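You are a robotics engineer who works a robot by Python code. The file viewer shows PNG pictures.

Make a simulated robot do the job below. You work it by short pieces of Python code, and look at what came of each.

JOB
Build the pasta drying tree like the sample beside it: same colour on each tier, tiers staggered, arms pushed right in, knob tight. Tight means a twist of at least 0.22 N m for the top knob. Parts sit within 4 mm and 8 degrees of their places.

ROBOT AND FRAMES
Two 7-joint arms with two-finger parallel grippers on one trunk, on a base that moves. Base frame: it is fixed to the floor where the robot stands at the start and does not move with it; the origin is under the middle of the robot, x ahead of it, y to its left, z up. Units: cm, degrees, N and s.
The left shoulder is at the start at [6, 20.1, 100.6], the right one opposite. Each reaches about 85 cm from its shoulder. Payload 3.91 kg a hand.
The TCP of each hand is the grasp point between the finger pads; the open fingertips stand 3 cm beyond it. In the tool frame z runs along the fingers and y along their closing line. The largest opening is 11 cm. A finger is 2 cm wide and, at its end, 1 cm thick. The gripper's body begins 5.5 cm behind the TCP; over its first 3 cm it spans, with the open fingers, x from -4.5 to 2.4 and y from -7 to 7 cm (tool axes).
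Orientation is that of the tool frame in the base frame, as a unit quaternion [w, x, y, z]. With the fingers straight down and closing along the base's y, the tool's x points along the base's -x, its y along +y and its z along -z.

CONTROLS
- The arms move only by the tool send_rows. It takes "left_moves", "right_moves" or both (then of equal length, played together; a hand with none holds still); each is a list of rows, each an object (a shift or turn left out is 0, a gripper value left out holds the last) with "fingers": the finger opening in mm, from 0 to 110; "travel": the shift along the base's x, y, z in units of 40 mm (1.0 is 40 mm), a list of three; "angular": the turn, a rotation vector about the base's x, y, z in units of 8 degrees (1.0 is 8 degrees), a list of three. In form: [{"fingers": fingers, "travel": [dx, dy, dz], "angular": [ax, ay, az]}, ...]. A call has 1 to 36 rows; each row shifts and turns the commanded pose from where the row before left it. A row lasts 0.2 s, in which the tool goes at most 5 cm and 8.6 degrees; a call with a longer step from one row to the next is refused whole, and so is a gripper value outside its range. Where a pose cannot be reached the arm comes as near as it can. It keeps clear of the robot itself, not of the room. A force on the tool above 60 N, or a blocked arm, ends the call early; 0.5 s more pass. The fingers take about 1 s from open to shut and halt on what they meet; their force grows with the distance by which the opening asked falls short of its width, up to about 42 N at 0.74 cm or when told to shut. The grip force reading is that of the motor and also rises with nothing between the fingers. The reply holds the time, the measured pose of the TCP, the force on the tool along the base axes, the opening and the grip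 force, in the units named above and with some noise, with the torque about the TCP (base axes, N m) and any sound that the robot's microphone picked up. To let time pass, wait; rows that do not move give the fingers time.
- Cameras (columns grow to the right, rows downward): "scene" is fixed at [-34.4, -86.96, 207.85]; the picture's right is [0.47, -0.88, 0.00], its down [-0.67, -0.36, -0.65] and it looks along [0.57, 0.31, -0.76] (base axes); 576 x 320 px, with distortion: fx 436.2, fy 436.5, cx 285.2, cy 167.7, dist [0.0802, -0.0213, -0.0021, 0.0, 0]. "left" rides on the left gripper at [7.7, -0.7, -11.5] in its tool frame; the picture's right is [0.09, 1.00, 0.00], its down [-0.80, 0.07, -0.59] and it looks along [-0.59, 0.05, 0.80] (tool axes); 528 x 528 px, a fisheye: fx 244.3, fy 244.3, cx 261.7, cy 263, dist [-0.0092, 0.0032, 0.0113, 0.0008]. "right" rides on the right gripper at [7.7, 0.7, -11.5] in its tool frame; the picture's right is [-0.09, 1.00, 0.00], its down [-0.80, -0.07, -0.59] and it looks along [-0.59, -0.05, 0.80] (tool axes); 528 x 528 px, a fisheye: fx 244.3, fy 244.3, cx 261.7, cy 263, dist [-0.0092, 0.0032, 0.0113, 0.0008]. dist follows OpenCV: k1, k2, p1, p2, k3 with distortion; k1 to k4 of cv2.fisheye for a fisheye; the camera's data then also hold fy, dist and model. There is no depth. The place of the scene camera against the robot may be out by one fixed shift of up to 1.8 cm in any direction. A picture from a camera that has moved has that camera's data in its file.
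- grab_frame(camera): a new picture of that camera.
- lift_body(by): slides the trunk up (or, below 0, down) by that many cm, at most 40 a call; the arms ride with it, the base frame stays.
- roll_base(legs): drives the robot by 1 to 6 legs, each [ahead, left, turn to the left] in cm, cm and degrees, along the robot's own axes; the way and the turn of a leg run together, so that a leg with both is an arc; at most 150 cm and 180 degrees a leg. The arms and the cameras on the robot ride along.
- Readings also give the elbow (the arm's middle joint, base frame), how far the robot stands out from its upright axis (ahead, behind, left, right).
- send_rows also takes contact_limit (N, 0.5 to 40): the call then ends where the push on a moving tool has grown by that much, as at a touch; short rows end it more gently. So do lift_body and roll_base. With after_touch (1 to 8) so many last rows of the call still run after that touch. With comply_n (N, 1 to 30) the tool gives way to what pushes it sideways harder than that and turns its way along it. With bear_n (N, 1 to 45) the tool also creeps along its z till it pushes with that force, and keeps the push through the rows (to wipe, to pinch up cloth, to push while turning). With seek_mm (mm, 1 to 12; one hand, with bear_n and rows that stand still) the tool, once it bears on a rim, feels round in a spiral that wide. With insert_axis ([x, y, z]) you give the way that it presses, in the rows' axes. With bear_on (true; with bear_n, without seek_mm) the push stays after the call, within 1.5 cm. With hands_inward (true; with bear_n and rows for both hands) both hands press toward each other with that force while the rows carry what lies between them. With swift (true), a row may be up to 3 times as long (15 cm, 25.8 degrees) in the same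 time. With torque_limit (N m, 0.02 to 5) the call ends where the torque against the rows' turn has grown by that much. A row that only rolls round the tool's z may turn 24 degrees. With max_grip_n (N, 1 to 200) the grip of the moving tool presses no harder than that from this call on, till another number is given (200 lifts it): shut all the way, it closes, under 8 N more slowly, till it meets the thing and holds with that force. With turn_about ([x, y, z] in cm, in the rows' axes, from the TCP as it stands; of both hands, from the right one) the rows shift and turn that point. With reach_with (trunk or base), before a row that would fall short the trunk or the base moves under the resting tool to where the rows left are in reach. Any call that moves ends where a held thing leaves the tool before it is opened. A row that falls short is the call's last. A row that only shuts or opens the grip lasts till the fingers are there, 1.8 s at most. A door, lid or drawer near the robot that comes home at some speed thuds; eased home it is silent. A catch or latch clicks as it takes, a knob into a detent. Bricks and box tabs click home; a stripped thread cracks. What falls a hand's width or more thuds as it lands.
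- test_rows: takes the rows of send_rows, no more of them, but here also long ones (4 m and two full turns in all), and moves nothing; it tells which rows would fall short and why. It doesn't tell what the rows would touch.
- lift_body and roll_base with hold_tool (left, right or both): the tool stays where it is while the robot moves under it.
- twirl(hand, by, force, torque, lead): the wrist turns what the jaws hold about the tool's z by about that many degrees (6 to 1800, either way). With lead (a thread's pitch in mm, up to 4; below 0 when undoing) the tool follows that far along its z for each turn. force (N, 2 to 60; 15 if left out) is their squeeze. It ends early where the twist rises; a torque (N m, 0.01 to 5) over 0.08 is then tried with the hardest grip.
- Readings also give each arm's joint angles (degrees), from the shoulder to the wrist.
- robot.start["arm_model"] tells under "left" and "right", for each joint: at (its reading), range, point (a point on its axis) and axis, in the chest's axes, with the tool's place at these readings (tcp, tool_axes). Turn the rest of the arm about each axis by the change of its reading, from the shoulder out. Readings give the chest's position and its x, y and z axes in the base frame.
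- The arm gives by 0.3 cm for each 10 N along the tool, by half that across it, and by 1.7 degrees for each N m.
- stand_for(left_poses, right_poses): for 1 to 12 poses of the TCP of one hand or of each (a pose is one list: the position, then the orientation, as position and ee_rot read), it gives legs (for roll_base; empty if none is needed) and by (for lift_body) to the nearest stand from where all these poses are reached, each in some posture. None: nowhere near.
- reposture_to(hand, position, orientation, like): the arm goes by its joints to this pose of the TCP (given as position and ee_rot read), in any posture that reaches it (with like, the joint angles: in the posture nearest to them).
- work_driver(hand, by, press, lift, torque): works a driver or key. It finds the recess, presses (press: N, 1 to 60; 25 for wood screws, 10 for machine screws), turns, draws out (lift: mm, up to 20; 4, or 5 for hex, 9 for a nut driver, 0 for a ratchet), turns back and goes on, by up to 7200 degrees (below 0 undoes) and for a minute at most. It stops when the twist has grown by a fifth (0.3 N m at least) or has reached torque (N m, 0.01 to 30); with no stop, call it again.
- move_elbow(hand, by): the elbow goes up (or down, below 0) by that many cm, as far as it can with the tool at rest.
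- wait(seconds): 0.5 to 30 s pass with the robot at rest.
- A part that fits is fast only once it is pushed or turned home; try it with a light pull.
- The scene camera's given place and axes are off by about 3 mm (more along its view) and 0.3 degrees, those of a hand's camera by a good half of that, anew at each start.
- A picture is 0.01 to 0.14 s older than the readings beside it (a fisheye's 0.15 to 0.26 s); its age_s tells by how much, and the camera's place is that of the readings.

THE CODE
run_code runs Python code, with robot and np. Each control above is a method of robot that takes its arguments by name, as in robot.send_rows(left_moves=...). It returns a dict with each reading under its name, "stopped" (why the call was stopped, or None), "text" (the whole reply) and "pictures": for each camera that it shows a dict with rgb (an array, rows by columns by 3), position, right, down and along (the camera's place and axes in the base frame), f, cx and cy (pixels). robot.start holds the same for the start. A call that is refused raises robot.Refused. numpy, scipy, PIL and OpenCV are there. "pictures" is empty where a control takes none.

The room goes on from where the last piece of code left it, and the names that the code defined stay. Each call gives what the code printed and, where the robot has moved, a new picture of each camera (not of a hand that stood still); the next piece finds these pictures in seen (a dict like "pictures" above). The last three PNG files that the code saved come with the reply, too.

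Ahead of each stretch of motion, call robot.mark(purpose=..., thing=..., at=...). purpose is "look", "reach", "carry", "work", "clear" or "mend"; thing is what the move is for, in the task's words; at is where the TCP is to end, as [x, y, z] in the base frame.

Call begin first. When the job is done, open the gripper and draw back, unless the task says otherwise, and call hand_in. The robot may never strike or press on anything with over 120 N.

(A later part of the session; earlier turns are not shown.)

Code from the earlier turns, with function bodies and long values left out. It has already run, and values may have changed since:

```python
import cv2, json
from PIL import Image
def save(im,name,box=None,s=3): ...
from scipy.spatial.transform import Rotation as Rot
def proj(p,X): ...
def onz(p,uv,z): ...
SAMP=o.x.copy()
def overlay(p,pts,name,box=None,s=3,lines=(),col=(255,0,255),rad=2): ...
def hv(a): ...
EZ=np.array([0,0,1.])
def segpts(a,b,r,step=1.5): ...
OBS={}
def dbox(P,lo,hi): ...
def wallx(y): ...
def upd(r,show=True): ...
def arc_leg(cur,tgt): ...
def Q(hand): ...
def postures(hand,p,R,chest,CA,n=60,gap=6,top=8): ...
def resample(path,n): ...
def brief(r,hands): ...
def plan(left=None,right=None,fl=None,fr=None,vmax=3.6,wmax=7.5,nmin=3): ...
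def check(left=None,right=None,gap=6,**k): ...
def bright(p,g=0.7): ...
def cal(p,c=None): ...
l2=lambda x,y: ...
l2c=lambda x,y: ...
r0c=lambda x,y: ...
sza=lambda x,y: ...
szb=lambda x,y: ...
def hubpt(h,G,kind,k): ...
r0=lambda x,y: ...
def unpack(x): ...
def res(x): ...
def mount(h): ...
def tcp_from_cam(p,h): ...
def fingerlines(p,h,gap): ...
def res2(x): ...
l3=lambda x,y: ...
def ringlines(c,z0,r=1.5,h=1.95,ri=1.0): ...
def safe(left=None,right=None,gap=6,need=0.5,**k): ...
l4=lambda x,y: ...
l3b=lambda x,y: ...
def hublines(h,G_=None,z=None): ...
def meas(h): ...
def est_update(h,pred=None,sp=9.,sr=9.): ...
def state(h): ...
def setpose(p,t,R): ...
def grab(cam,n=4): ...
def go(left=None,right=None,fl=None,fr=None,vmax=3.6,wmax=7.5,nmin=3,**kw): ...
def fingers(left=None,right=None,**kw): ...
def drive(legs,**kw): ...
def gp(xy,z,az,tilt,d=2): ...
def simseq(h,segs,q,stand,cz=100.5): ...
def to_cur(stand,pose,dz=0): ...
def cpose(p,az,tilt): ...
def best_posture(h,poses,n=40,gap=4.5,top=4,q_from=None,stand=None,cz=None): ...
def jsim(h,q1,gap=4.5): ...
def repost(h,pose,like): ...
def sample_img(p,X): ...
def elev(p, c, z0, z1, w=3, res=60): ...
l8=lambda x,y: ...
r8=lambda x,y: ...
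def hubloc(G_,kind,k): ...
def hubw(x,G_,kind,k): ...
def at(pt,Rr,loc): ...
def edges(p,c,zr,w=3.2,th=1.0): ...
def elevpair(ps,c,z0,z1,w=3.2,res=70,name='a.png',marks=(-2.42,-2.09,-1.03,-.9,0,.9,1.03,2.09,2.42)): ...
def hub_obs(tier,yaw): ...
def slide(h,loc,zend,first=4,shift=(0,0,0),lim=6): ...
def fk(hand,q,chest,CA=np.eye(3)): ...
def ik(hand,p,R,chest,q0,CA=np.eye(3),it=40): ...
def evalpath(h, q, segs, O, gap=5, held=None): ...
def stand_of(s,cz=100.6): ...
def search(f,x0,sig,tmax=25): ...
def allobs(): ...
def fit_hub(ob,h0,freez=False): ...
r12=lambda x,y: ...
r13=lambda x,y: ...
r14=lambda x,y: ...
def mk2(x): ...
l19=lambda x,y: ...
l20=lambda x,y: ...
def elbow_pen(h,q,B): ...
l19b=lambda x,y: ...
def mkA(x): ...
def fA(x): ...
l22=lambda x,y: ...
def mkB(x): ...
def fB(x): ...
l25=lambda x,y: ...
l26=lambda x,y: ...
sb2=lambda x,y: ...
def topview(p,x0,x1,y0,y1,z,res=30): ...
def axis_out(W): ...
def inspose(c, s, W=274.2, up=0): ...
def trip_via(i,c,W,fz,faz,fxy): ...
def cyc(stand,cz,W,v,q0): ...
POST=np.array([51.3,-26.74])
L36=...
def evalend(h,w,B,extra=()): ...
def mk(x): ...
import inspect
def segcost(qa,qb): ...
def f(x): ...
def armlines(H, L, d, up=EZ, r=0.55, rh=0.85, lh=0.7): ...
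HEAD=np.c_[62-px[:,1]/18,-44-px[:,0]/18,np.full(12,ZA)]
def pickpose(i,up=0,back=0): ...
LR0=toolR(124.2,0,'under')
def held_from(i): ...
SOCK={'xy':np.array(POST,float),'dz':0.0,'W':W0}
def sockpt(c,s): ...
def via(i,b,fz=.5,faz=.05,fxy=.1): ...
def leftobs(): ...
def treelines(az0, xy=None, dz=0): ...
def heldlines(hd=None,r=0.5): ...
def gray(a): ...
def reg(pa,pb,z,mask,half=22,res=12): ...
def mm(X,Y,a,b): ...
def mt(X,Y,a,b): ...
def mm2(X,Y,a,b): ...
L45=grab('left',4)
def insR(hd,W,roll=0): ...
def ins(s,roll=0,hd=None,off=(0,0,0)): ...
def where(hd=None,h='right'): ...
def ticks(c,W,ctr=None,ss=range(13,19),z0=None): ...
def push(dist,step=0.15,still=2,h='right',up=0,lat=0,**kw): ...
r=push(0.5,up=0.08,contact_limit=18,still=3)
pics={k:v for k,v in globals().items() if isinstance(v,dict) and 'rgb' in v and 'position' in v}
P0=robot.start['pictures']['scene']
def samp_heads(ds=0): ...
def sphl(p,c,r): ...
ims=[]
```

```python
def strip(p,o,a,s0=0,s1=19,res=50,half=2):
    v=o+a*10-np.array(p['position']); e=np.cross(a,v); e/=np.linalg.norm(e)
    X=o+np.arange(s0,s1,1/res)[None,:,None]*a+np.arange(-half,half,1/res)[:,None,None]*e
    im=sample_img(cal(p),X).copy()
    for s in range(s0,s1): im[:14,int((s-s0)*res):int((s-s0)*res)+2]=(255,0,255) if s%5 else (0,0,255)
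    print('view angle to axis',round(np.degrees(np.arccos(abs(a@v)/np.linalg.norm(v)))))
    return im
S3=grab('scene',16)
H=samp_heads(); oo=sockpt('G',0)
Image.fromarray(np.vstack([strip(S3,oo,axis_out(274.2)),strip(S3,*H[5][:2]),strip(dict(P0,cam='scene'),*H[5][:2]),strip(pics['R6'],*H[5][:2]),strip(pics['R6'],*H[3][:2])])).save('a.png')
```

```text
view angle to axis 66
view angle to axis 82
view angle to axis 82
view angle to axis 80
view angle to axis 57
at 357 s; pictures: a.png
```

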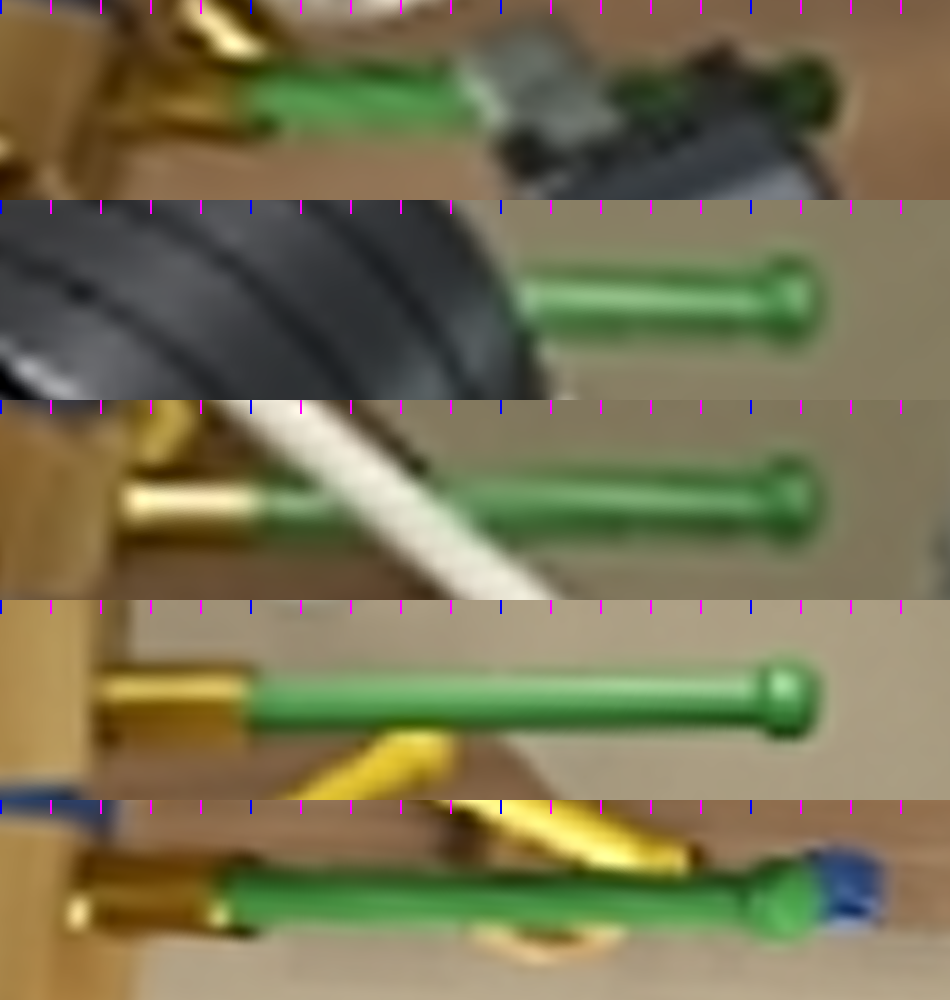

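```python
r=push(-1.4,step=0.35,up=-0.08,still=3); print(r['left_wrist_force'],r['left_ft_torque'],r.get('left_mean force'))
```

```text
t358.8 r p[ 52.22 -38.19  91.75] F[1.5 0.4 0.5] T[ 0.11 -0.02 -0.1 ] gap 1.02 gf 42 q[ 25  52  49  79 -29  64 -70] el[ 28 -66 116] |  chest z 100.86
   > left_mean force: [0.06, -2.37, -0.03]
   > right_mean force: [0.96, 0.29, 0.69]
   > right joints allow a turn about the tool's z of: [290.0, -120.0]
   tip s 2.57 lat -0.04 up 0.22 | F ax/lat/up [-0.2  1.5  0.5] mean [-0.1  1.   0.7] T [ 0.01  0.11 -0.1 ]
[1.0, -2.7, 0.0] [0.02, 0.08, 0.02] [0.06, -2.37, -0.03]
at 359 s; pictures: scene
```

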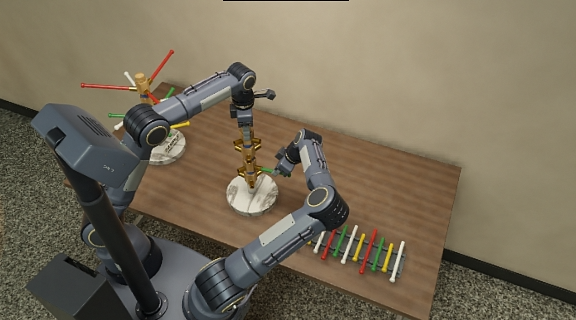

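```python
r=push(-0.4,step=0.2,still=3); print(r['left_wrist_force'],r['left_ft_torque'],r.get('left_mean force'))
```

```text
t359.9 r p[ 52.09 -38.79  91.83] F[ 2.5 -0.3  0.6] T[ 0.1  -0.08 -0.21] gap 1.02 gf 42 q[ 25  52  49  79 -29  65 -71] el[ 27 -66 117] |  chest z 100.86
   > left_mean force: [-0.74, -2.45, -0.24]
   > right_mean force: [2.34, 0.34, 0.66]
   > right joints allow a turn about the tool's z of: [290.0, -120.0]
   tip s 3.20 lat -0.13 up 0.20 | F ax/lat/up [0.6 2.5 0.5] mean [-0.1  2.4  0.7] T [ 0.05  0.09 -0.22]
[-1.0, -2.2, 0.0] [0.01, 0.1, 0.0] [-0.74, -2.45, -0.24]
at 360 s; pictures: scene, right
```

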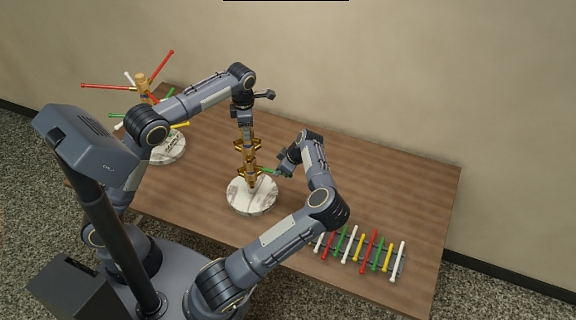

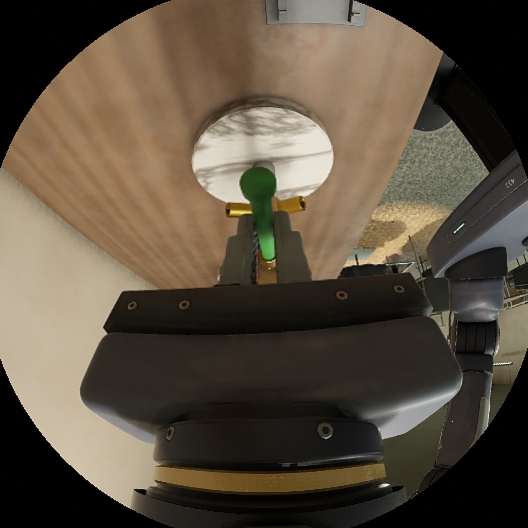

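```python
def strip2(p,o,a,s0,s1,res=50,half=1.5):
    v=o+a*(s0+s1)/2-np.array(p['position']); e=np.cross(a,v); e/=np.linalg.norm(e)
    X=o+np.arange(s0,s1,1/res)[None,:,None]*a+np.arange(-half,half,1/res)[:,None,None]*e
    im=sample_img(cal(p),X).copy()
    for s in range(s0,s1): im[:14,int((s-s0)*res):int((s-s0)*res)+2]=(255,0,255) if s%5 else (0,0,255)
    ang=lambda s:round(np.degrees(np.arccos(a@(np.array(p['position'])-o-a*s)/np.linalg.norm(np.array(p['position'])-o-a*s))))
    print('angles',ang(s0+2),ang(s1-2),'dist',round(np.linalg.norm(v)))
    return im
H0=HEAD[0].copy(); H0[2]=72.05
ims=[]
for k in ['L36','Lp','R40','R35','R27','R24','R17','R8']:
    p=pics[k]; u=proj(cal(p),np.array([H0,H0+hv(5)*13])); print(k,np.round(u).tolist(),np.round(p['position']))
    ims.append(strip2(p,H0,hv(5),-3,17))
Image.fromarray(np.vstack(ims)).save('a.png')
```

```text
L36 [[376.0, 107.0], [326.0, 64.0]] [ 56. -33. 121.]
angles 70 87 dist 52
Lp [[380.0, 109.0], [328.0, 63.0]] [ 56. -33. 118.]
angles 69 87 dist 50
R40 [[149.0, 74.0], [217.0, 107.0]] [ 25. -51.  99.]
angles 117 137 dist 35
R35 [[183.0, -108.0], [141.0, -12.0]] [ 34. -47. 112.]
angles 97 117 dist 42
R27 [[183.0, -108.0], [141.0, -12.0]] [ 34. -47. 112.]
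angles 97 117 dist 42
R24 [[418.0, -231.0], [315.0, -109.0]] [ 56. -56. 112.]
angles 68 90 dist 42
R17 [[297.0, -171.0], [219.0, -64.0]] [ 45. -52. 112.]
angles 81 104 dist 40
R8 [[221.0, -173.0], [185.0, -46.0]] [ 41. -47. 112.]
angles 86 109 dist 40
at 360 s; pictures: a.png
```

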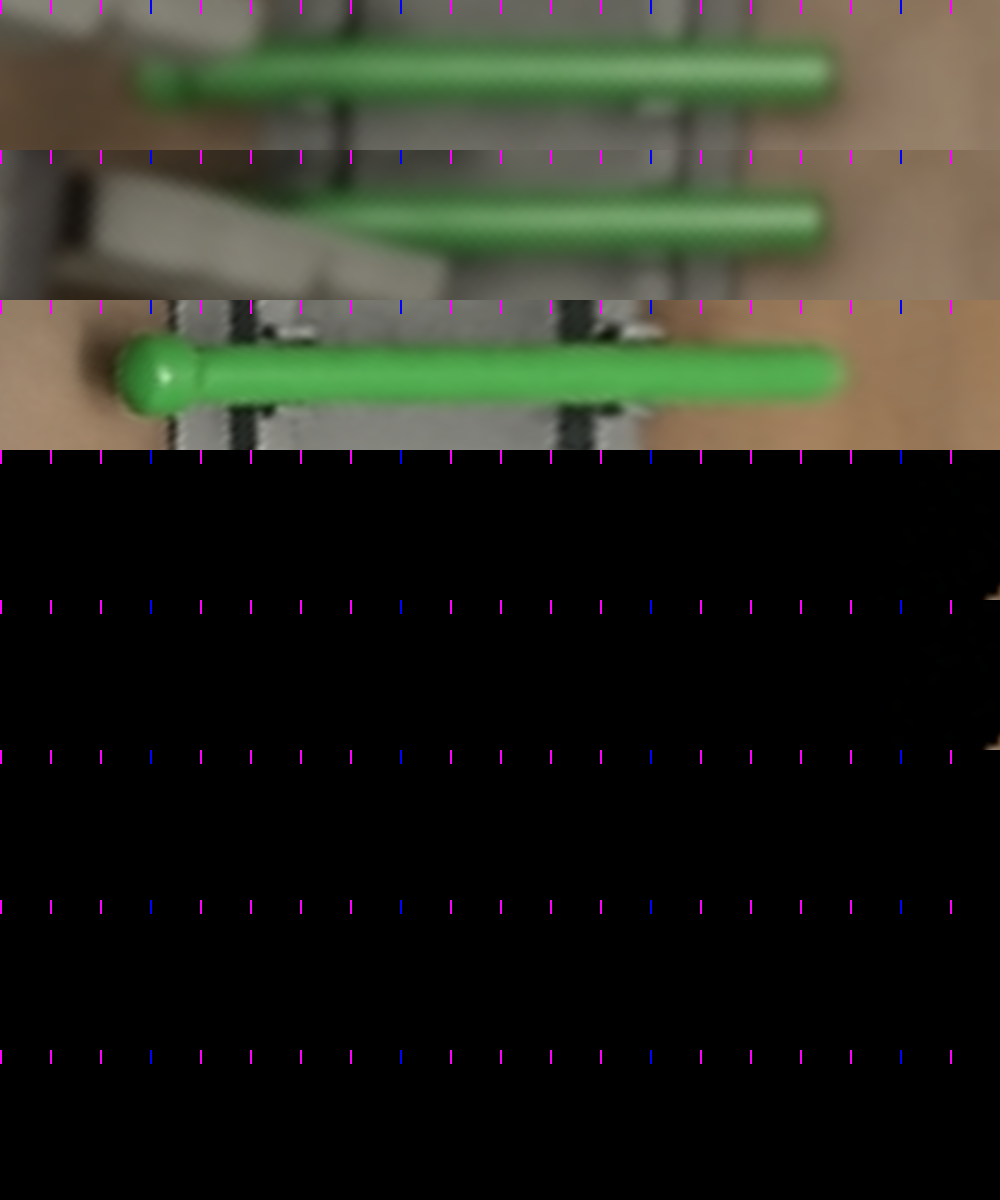

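```python
r=push(2.3,step=0.3,lat=0.1,up=0.15,contact_limit=40,still=3); print(r['left_wrist_force'],r['left_ft_torque'],r.get('left_mean force'))
```

```text
t362.3 r p[ 52.26 -38.09  91.74] F[  0.3 -34.3  10.7] T[-0.32  0.04  0.26] gap 1.02 gf 42 q[ 23  52  48  78 -30  65 -69] el[ 28 -65 117] |  chest z 100.94
   > left_mean force: [-0.51, 4.0, -0.21]
   > right_mean force: [0.69, -32.51, 10.29]
   > right joints allow a turn about the tool's z of: [290.0, -120.0]
   tip s 2.54 lat 0.01 up 0.05 | F ax/lat/up [35.6 -2.2  4.6] mean [33.8 -1.7  4.5] T [-0.02 -0.32  0.27]
[0.2, 5.1, -0.1] [-0.09, 0.09, 0.01] [-0.51, 4.0, -0.21]
at 362 s; pictures: scene, right
```

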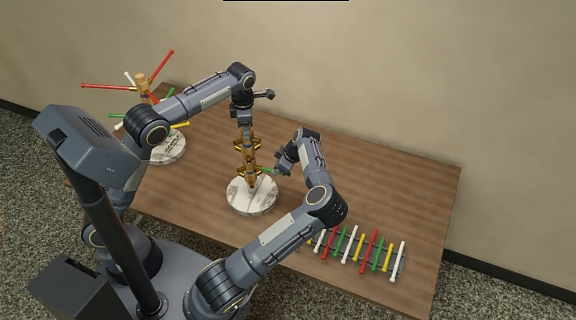

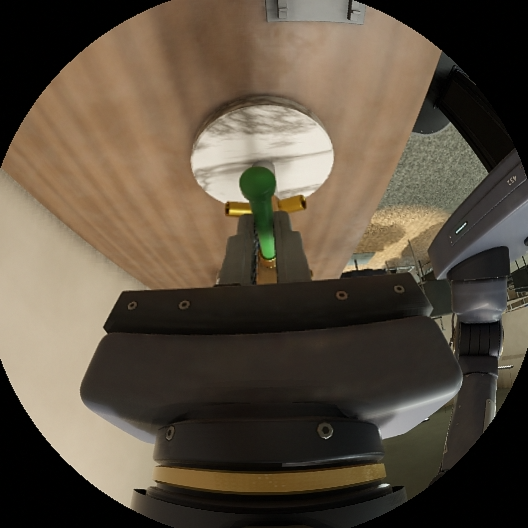

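```python
r=push(-2.1,step=0.42,up=-0.15,still=3); print(r['left_wrist_force'],r['left_ft_torque'],r.get('left_mean force'))
```

```text
t364.0 r p[ 52.23 -38.37  91.78] F[0.3 1.1 0.1] T[ 0.01 -0.02 -0.07] gap 1.02 gf 42 q[ 24  52  48  78 -29  65 -71] el[ 28 -65 117] |  chest z 100.9
   > left_mean force: [0.17, -2.4, -0.23]
   > right_mean force: [0.43, 0.32, -0.48]
   > right joints allow a turn about the tool's z of: [290.0, -120.0]
   tip s 2.79 lat -0.01 up 0.11 | F ax/lat/up [-1.   0.4  0.3] mean [-0.4  0.5 -0.4] T [ 0.01  0.01 -0.07]
[-1.0, -2.0, -0.7] [0.01, 0.08, 0.03] [0.17, -2.4, -0.23]
at 364 s; pictures: scene, right
```

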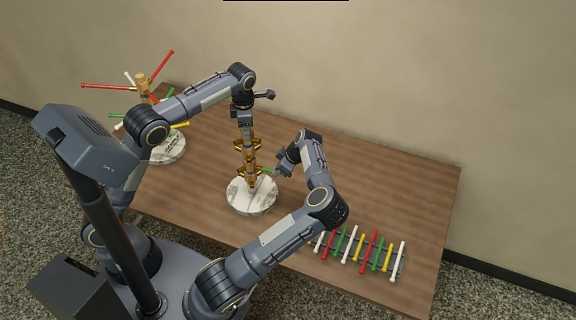

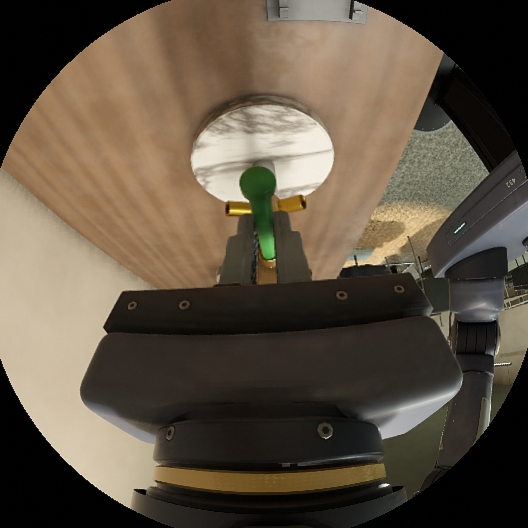

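```python
r=push(0.55,step=0.28,still=2)
print(r['right_mean force'])
robot.mark(purpose='clear',thing='green arm and top hub',at=[float(v) for v in state('right')[0]])
r=fingers(left=54,right=26)
robot.mark(purpose='reach',thing='top knob (re-check after the hub was turned)',at=[51.3,-26.74,109.7])
r=go(left=[(np.r_[POST,109.7],LR0)],vmax=2.5)
L49=grab('left',4); R49=grab('right',4); S4=grab('scene',12)
overlay(cal(L49),[],'b.png',(190,120,340,280),5,treelines(274.2));
Image.fromarray(strip(S4,oo,axis_out(274.2))).save('a.png')
```

```text
t364.9 r p[ 52.16 -38.1   91.82] F[ 1.5 -4.7  1.3] T[-0.06 -0.08 -0.08] gap 1.02 gf 42 q[ 24  52  48  79 -29  64 -70] el[ 28 -65 117] |  chest z 100.9
   > left_mean force: [-0.53, -0.88, 0.14]
   > right_mean force: [1.54, -4.4, 1.39]
   > right joints allow a turn about the tool's z of: [290.0, -120.0]
   tip s 2.57 lat -0.06 up 0.17 | F ax/lat/up [5.  1.2 0.4] mean [4.7 1.2 0.6] T [ 0.06 -0.07 -0.09]
[1.54, -4.4, 1.39]
t366.3 l p[ 51.34 -26.65 106.92] F[ 0.7  0.2 -0.1] T[-0.01  0.    0.02] gap 5.44 gf 0 q[-44  48 -32  54   5  89 144] el[ 21 -16 128] | r p[ 52.14 -38.08  91.64] F[-0.4 -0.1 -0.3] T[-0.03 -0.02  0.  ] gap 2.55 gf 0 q[ 24  52  48  79 -29  64 -70] el[ 28 -65 117] |  chest z 100.9
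   > left_mean force: [-0.3, -0.69, -0.55]
   > right_mean force: [-0.01, -0.22, -0.08]
   > left joints allow a turn about the tool's z of: [340.0, -40.0]
   > right joints allow a turn about the tool's z of: [290.0, -120.0]
t367.6 l p[ 51.21 -26.74 109.72] F[-0.9  0.1 -0.2] T[-0.02 -0.04  0.  ] gap 5.44 gf 0 q[-43  48 -32  49   5  94 143] el[ 21 -16 128] |  chest z 100.9
   > left joints allow a turn about the tool's z of: [340.0, -30.0]
   err left [ 0.02  0.04 -0.05] [ 0.05  0.05 -0.08]
view angle to axis 66
at 368 s; pictures: scene, right, left, b.png, a.png
```

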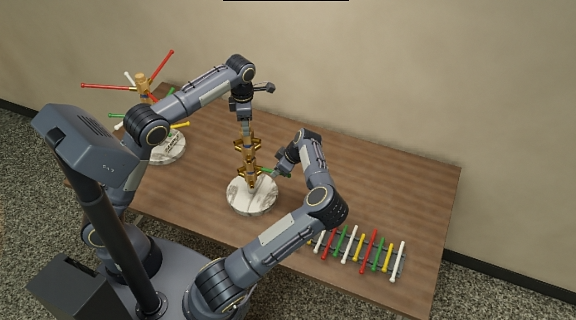

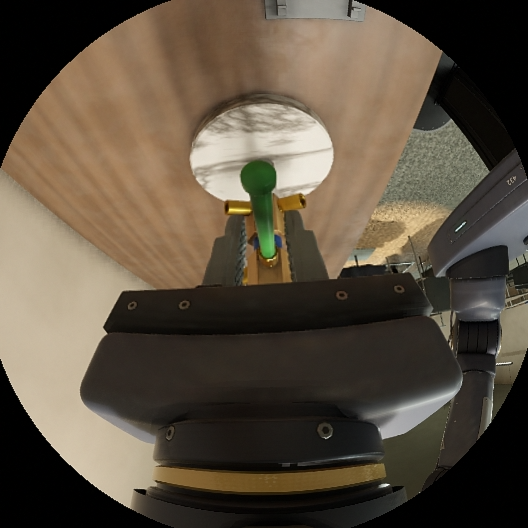

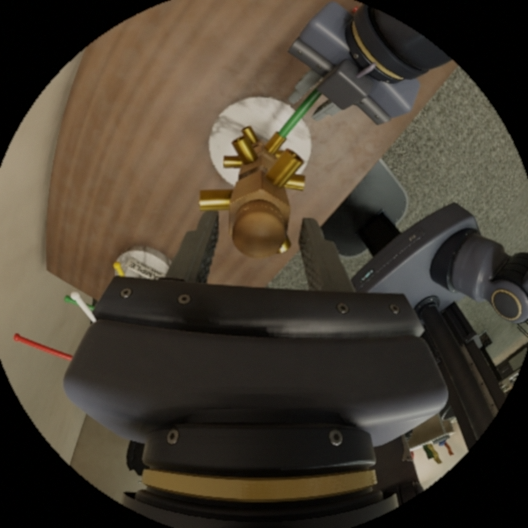

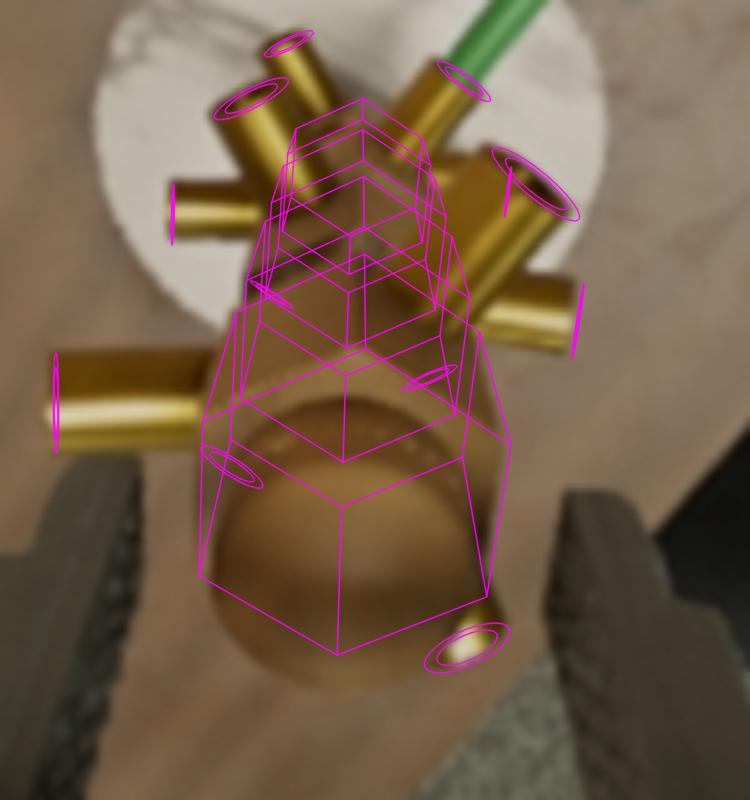

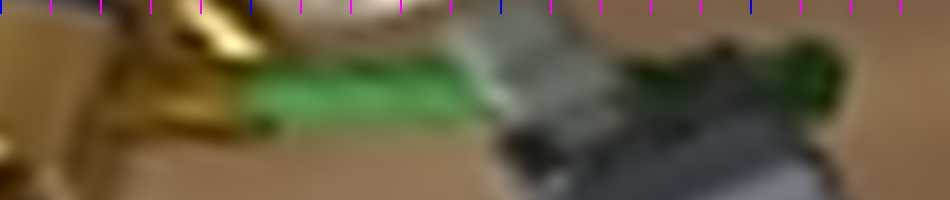

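```python
robot.mark(purpose='work',thing='top knob (check that it is still tight)',at=[51.3,-26.74,109.7])
r=robot.twirl(hand='left',by=90,force=25,torque=0.32,lead=1.25); upd(r,False); brief(r,['left']); est_update('left')
L50=grab('left',4); overlay(cal(L50),[],'b.png',(190,120,340,280),5,treelines(274.2));
```

```text
t384.5 l p[ 51.51 -26.77 109.69] F[-0.4  1.1 -0.1] T[-0.02  0.02 -0.02] gap 5.09 gf 0 q[-36  46 -14  49  -8  94  55] el[ 23 -13 128] |  chest z 100.9
   > left_mean force: [-0.23, 0.39, 0.17]
   > right_mean force: [-0.02, -0.13, 0.01]
   > fingers rolled: 90.0
   > strokes: 3
at 385 s; pictures: scene, left, b.png
```

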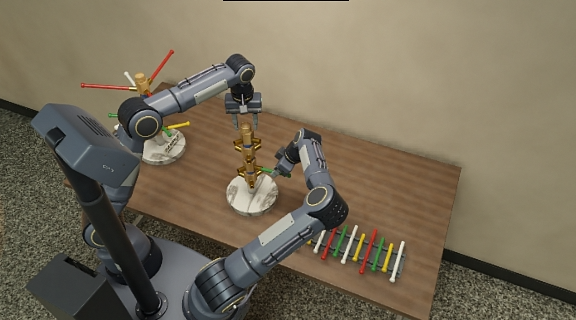

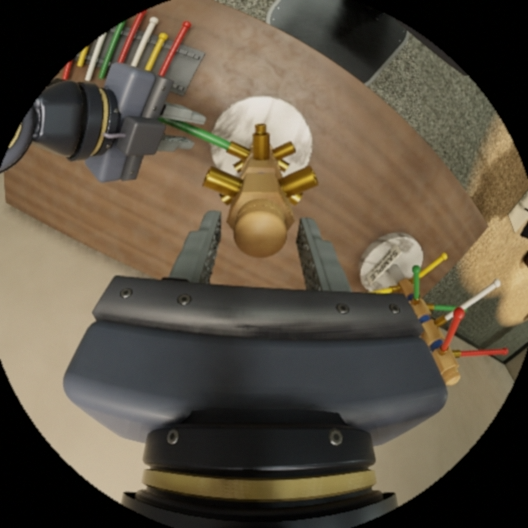

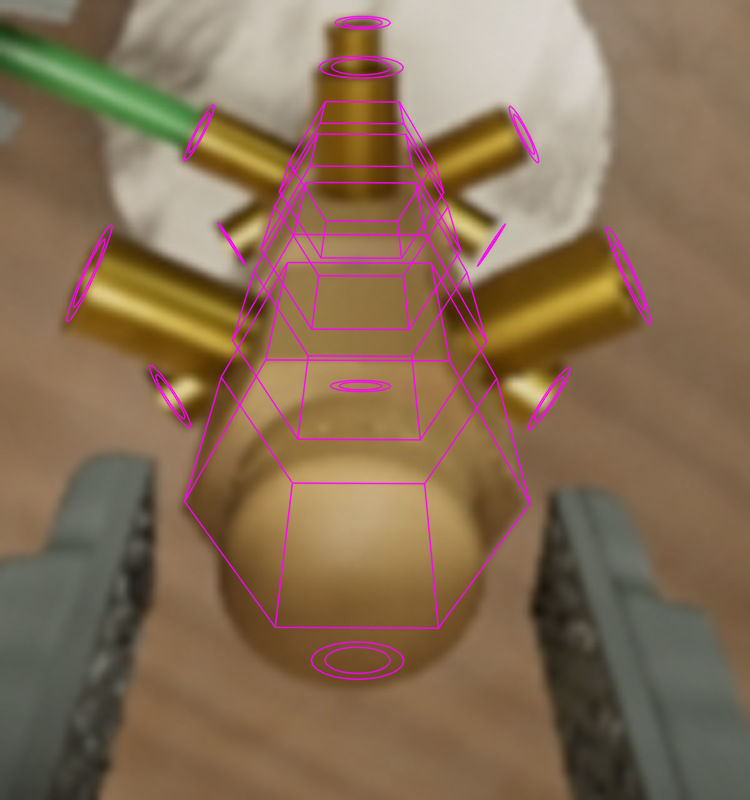

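```python
print(r['text'])
ims=[topview(p,48.5,54.1,-29.5,-23.9,108.7,80) for p in (L36,L45,L49,L50)]
def enh(a):
    g=a.astype(float).mean(2); g=g/cv2.GaussianBlur(g,(0,0),25); return np.clip(128+(g-1)*1200,0,255).astype(np.uint8)
Image.fromarray(np.vstack([np.hstack(ims),np.hstack([np.dstack([enh(a)]*3) for a in ims])])).save('a.png')
```

```text
clock: 384.5
left_position: [51.51, -26.77, 109.69]
left_ee_rot: [0.002, -0.254, 0.967, -0.001]
left_wrist_force: [-0.4, 1.1, -0.1]
left_mean force: [-0.23, 0.39, 0.17]
left_ft_torque: [-0.02, 0.02, -0.02]
left_finger_gap: 5.09
left_gripper_force: 0.1
left_joint angles: [-36.1, 45.8, -13.8, 49.4, -8.3, 94.0, 55.0]
left_elbow: [22.89, -13.16, 127.99]
right_position: [52.15, -38.09, 91.64]
right_ee_rot: [-0.175, 0.708, -0.656, -0.194]
right_wrist_force: [0.8, -0.2, 0.2]
right_mean force: [-0.02, -0.13, 0.01]
right_ft_torque: [-0.02, 0.0, 0.01]
right_finger_gap: 2.55
right_gripper_force: 0.1
right_joint angles: [24.0, 52.3, 48.1, 78.6, -28.9, 64.5, -70.0]
right_elbow: [27.6, -65.37, 116.58]
trunk travel left (down, up): [-45.3, 13.7]
robot x, y, heading: [-2.77, -27.81, -0.1]
stands out: [61.1, 28.7, 29.7, 45.7]
chest position: [-2.53, -28.04, 100.9]
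chest axes: [[1.0, -0.001, -0.0025], [0.001, 1.0, 0.0007], [0.0025, -0.0007, 1.0]]
stops so far: 1
fingers rolled: 90.0
strokes: 3
at 385 s; pictures: a.png
```

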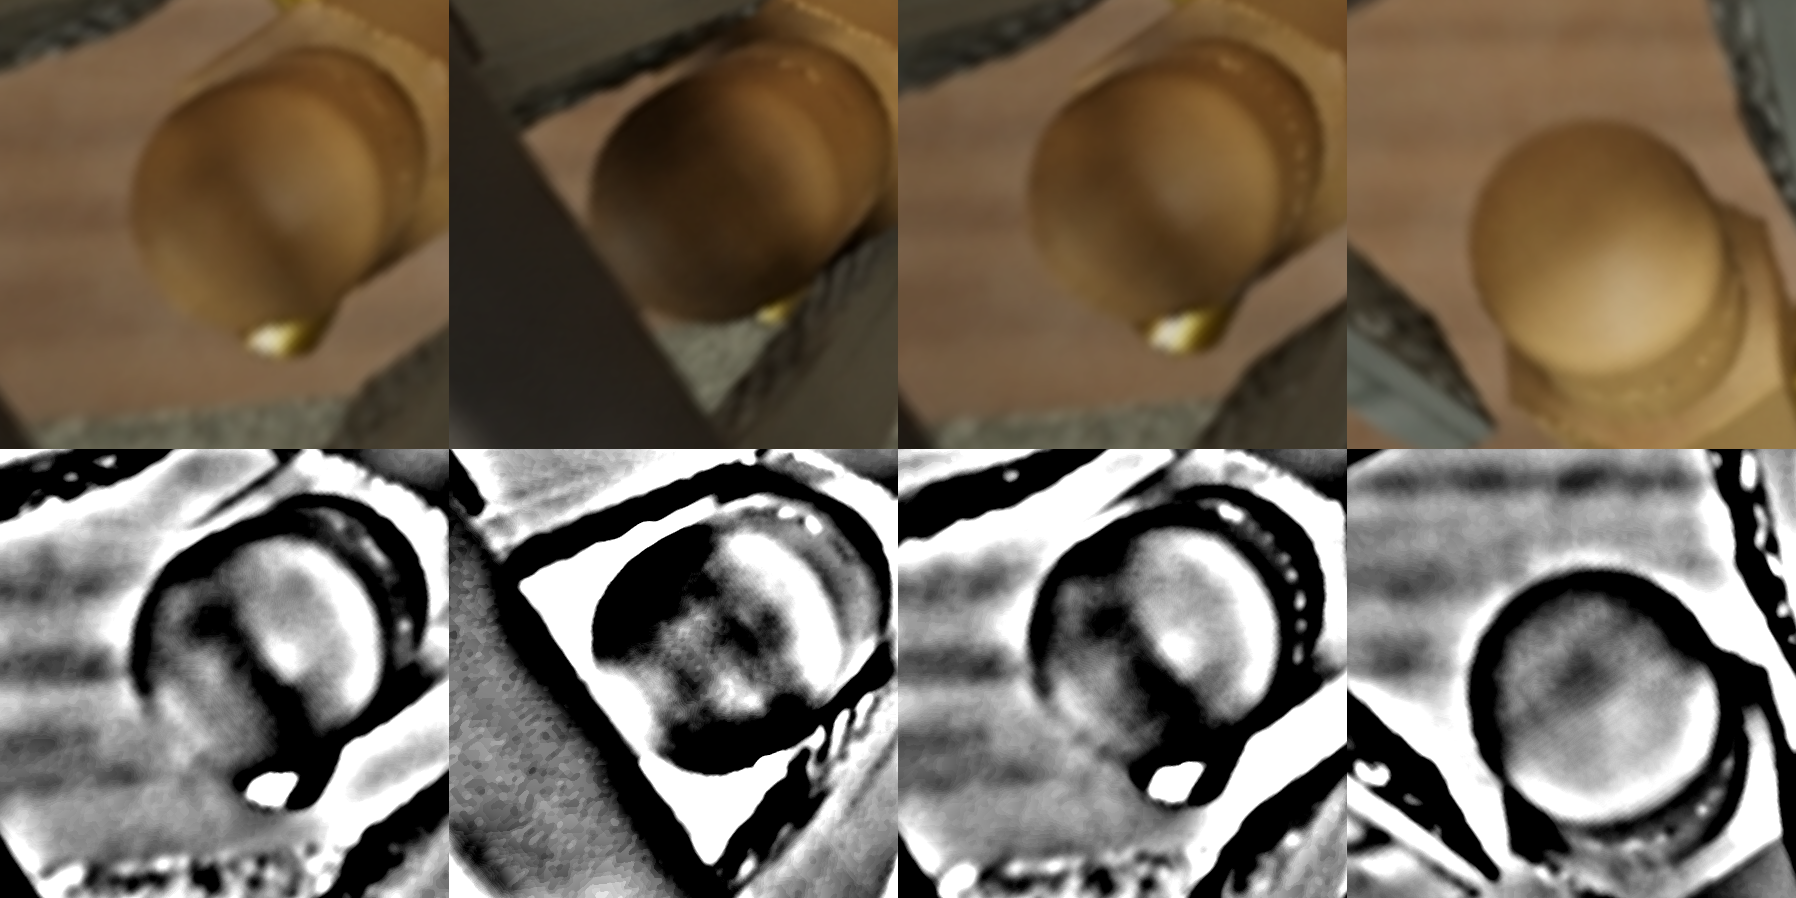

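```python
lp,lR=state('left')
r=go(left=[(np.r_[51.33,-26.72,109.7],lR)],fl=40)
r=fingers(left=0,max_grip_n=200)
def twist(deg,step=2,lim=0.33):
    n=int(round(deg/step)); rows=[dict(angular=[0,0,-step/8],travel=[0,0,-0.125*step/360/4])]*n+[dict(travel=[0,0,0])]*2
    R0=state('left')[1]; r=robot.send_rows(left_moves=rows,torque_limit=lim); upd(r,False); brief(r,['left']); est_update('left')
    print('turned',np.degrees(Rot.from_matrix(state('left')[1]@R0.T).as_rotvec()).round(2)); return r
r=twist(10)
```

```text
t385.8 l p[ 51.18 -26.7  109.76] F[-0.3  0.  -1.1] T[-0.02 -0.03  0.02] gap 4.02 gf 0 q[-36  46 -14  50  -8  94  55] el[ 23 -13 128] |  chest z 100.9
   > left joints allow a turn about the tool's z of: [240.0, -130.0]
   err left [-0.08  0.04  0.09] [ 0.04  0.08 -0.01]
t386.5 l p[ 51.25 -26.65 109.7 ] F[-0.6 -2.   2.2] T[-0.11 -0.11 -0.01] gap 3.26 gf 42 q[-36  46 -14  50  -8  94  55] el[ 23 -13 128] |  chest z 100.9
   > left_mean force: [0.19, -0.86, 0.69]
   > right_mean force: [0.03, 0.01, 0.1]
   > left joints allow a turn about the tool's z of: [240.0, -130.0]
t387.4 l p[ 51.27 -26.64 109.7 ] F[-0.8 -2.   0.3] T[-0.26 -0.11 -0.27] gap 3.26 gf 42 q[-36  46 -14  50  -8  94  54] el[ 23 -13 128] |  chest z 100.89
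   > left joints allow a turn about the tool's z of: [240.0, -130.0]
   > stopped in row 2 (left hand): the torque grew by the amount asked; the commanded pose is now the measured one
turned [-0.08  0.15 -0.9 ]
at 387 s; pictures: scene, left
```

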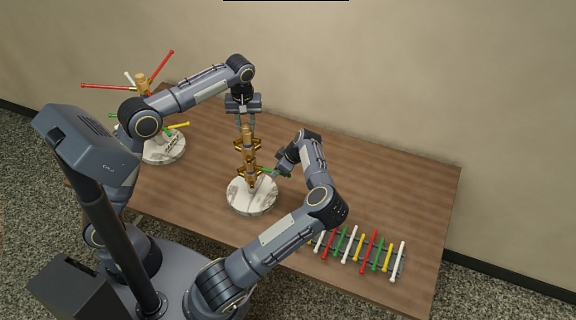

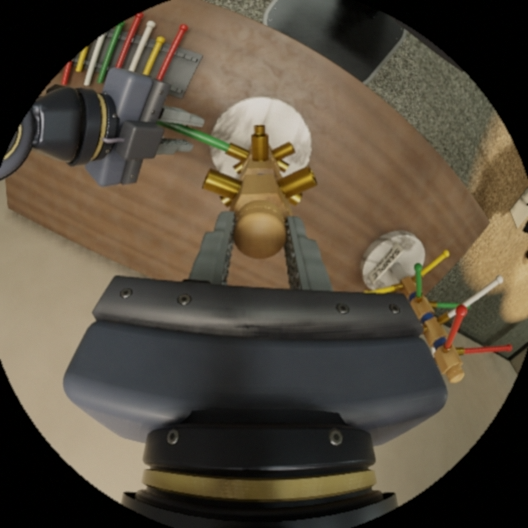

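```python
def nudge(deg):
    r=robot.send_rows(left_moves=[dict(angular=[0,0,-deg/8])]+[dict(travel=[0,0,0])]*2); upd(r,False); est_update('left')
    print(deg,r['left_ft_torque'],r['left_ee_rot'],[l for l in r['text'].split('\n') if 'sound' in l or 'heard' in l]); return r['left_ft_torque'][2]
T=nudge(0.8)
for k in range(4):
    if T>=0.33: break
    T=nudge(float(np.clip((0.38-T)*1.7,0.2,0.6)))
```

```text
0.8 [-0.05, -0.02, 0.25] [0.0, -0.246, 0.969, -0.001] []
0.221 [0.03, 0.0, 0.17] [0.0, -0.245, 0.969, -0.001] []
0.357 [0.16, 0.09, 0.45] [-0.001, -0.244, 0.97, -0.001] []
at 390 s; pictures: scene
```

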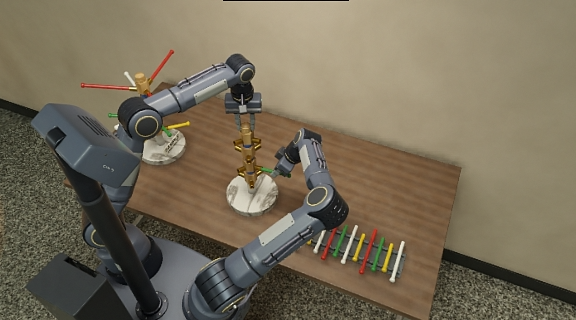

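```python
robot.mark(purpose='clear',thing='top knob',at=[51.3,-26.74,109.7])
r=fingers(left=54)
import os; print(os.cpu_count())
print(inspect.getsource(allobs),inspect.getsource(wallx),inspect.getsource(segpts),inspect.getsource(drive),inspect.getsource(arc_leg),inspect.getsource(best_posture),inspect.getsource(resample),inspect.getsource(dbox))
print({k:v.shape for k,v in OBS.items()}, OBS['post'][[0,-1]])
Sc=cal(S4); print([onz(Sc,np.array(u)/2.5,69.9).round(1) for u in [(330,528),(620,640),(1030,795),(1152,420),(660,285),(1075,795)]])
print(robot.start['left_position'],robot.start['left_joint angles'],robot.start['stands out'])
```

```text
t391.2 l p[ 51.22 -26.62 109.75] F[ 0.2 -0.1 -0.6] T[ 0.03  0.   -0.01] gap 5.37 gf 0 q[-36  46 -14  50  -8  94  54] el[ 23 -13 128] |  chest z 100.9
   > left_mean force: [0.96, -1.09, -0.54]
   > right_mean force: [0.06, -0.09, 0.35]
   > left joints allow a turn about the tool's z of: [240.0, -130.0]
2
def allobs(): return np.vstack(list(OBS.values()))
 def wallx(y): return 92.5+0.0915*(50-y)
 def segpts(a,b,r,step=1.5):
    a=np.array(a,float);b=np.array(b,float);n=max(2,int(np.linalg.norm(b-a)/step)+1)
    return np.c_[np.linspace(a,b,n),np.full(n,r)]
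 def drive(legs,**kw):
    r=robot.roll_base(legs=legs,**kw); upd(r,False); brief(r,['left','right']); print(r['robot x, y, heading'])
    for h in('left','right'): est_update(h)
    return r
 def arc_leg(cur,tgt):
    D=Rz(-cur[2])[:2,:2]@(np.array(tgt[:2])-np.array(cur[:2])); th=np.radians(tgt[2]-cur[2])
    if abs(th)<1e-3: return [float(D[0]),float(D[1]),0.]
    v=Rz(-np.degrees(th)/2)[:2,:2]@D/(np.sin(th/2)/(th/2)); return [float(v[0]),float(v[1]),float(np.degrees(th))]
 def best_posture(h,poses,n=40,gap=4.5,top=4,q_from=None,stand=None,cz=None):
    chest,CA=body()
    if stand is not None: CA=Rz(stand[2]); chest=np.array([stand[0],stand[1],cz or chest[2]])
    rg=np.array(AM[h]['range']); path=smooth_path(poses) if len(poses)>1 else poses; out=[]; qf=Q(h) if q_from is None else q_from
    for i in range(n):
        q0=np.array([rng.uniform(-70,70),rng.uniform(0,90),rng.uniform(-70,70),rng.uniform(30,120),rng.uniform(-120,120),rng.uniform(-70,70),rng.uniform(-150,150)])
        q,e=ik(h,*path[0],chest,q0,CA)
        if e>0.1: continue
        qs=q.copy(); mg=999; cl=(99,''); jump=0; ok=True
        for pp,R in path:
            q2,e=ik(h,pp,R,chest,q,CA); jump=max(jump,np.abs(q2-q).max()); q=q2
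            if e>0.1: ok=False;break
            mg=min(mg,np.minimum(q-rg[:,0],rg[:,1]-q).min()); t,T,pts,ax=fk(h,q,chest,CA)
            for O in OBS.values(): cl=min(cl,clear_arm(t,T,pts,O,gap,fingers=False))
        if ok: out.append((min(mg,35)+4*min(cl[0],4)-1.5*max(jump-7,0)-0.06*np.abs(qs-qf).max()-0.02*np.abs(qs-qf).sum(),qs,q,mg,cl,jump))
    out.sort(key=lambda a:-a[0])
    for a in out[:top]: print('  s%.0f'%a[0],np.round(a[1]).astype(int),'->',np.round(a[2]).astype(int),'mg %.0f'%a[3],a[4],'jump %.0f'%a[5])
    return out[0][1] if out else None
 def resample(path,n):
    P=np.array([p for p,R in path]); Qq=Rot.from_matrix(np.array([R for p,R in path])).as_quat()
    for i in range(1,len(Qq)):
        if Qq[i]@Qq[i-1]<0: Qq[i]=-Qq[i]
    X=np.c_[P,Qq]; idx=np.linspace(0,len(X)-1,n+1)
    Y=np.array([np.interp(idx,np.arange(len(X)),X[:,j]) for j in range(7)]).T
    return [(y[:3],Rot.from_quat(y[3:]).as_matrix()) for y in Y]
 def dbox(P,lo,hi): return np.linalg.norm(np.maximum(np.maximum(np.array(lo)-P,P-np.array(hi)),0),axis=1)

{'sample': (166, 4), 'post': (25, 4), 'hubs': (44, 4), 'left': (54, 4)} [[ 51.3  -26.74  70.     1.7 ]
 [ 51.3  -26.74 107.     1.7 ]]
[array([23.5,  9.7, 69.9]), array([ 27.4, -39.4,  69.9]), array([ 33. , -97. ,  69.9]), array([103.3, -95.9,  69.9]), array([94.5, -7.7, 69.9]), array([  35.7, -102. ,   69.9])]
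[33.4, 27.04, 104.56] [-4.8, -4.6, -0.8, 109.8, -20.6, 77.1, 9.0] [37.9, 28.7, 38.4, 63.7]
at 391 s; pictures: scene, left
```

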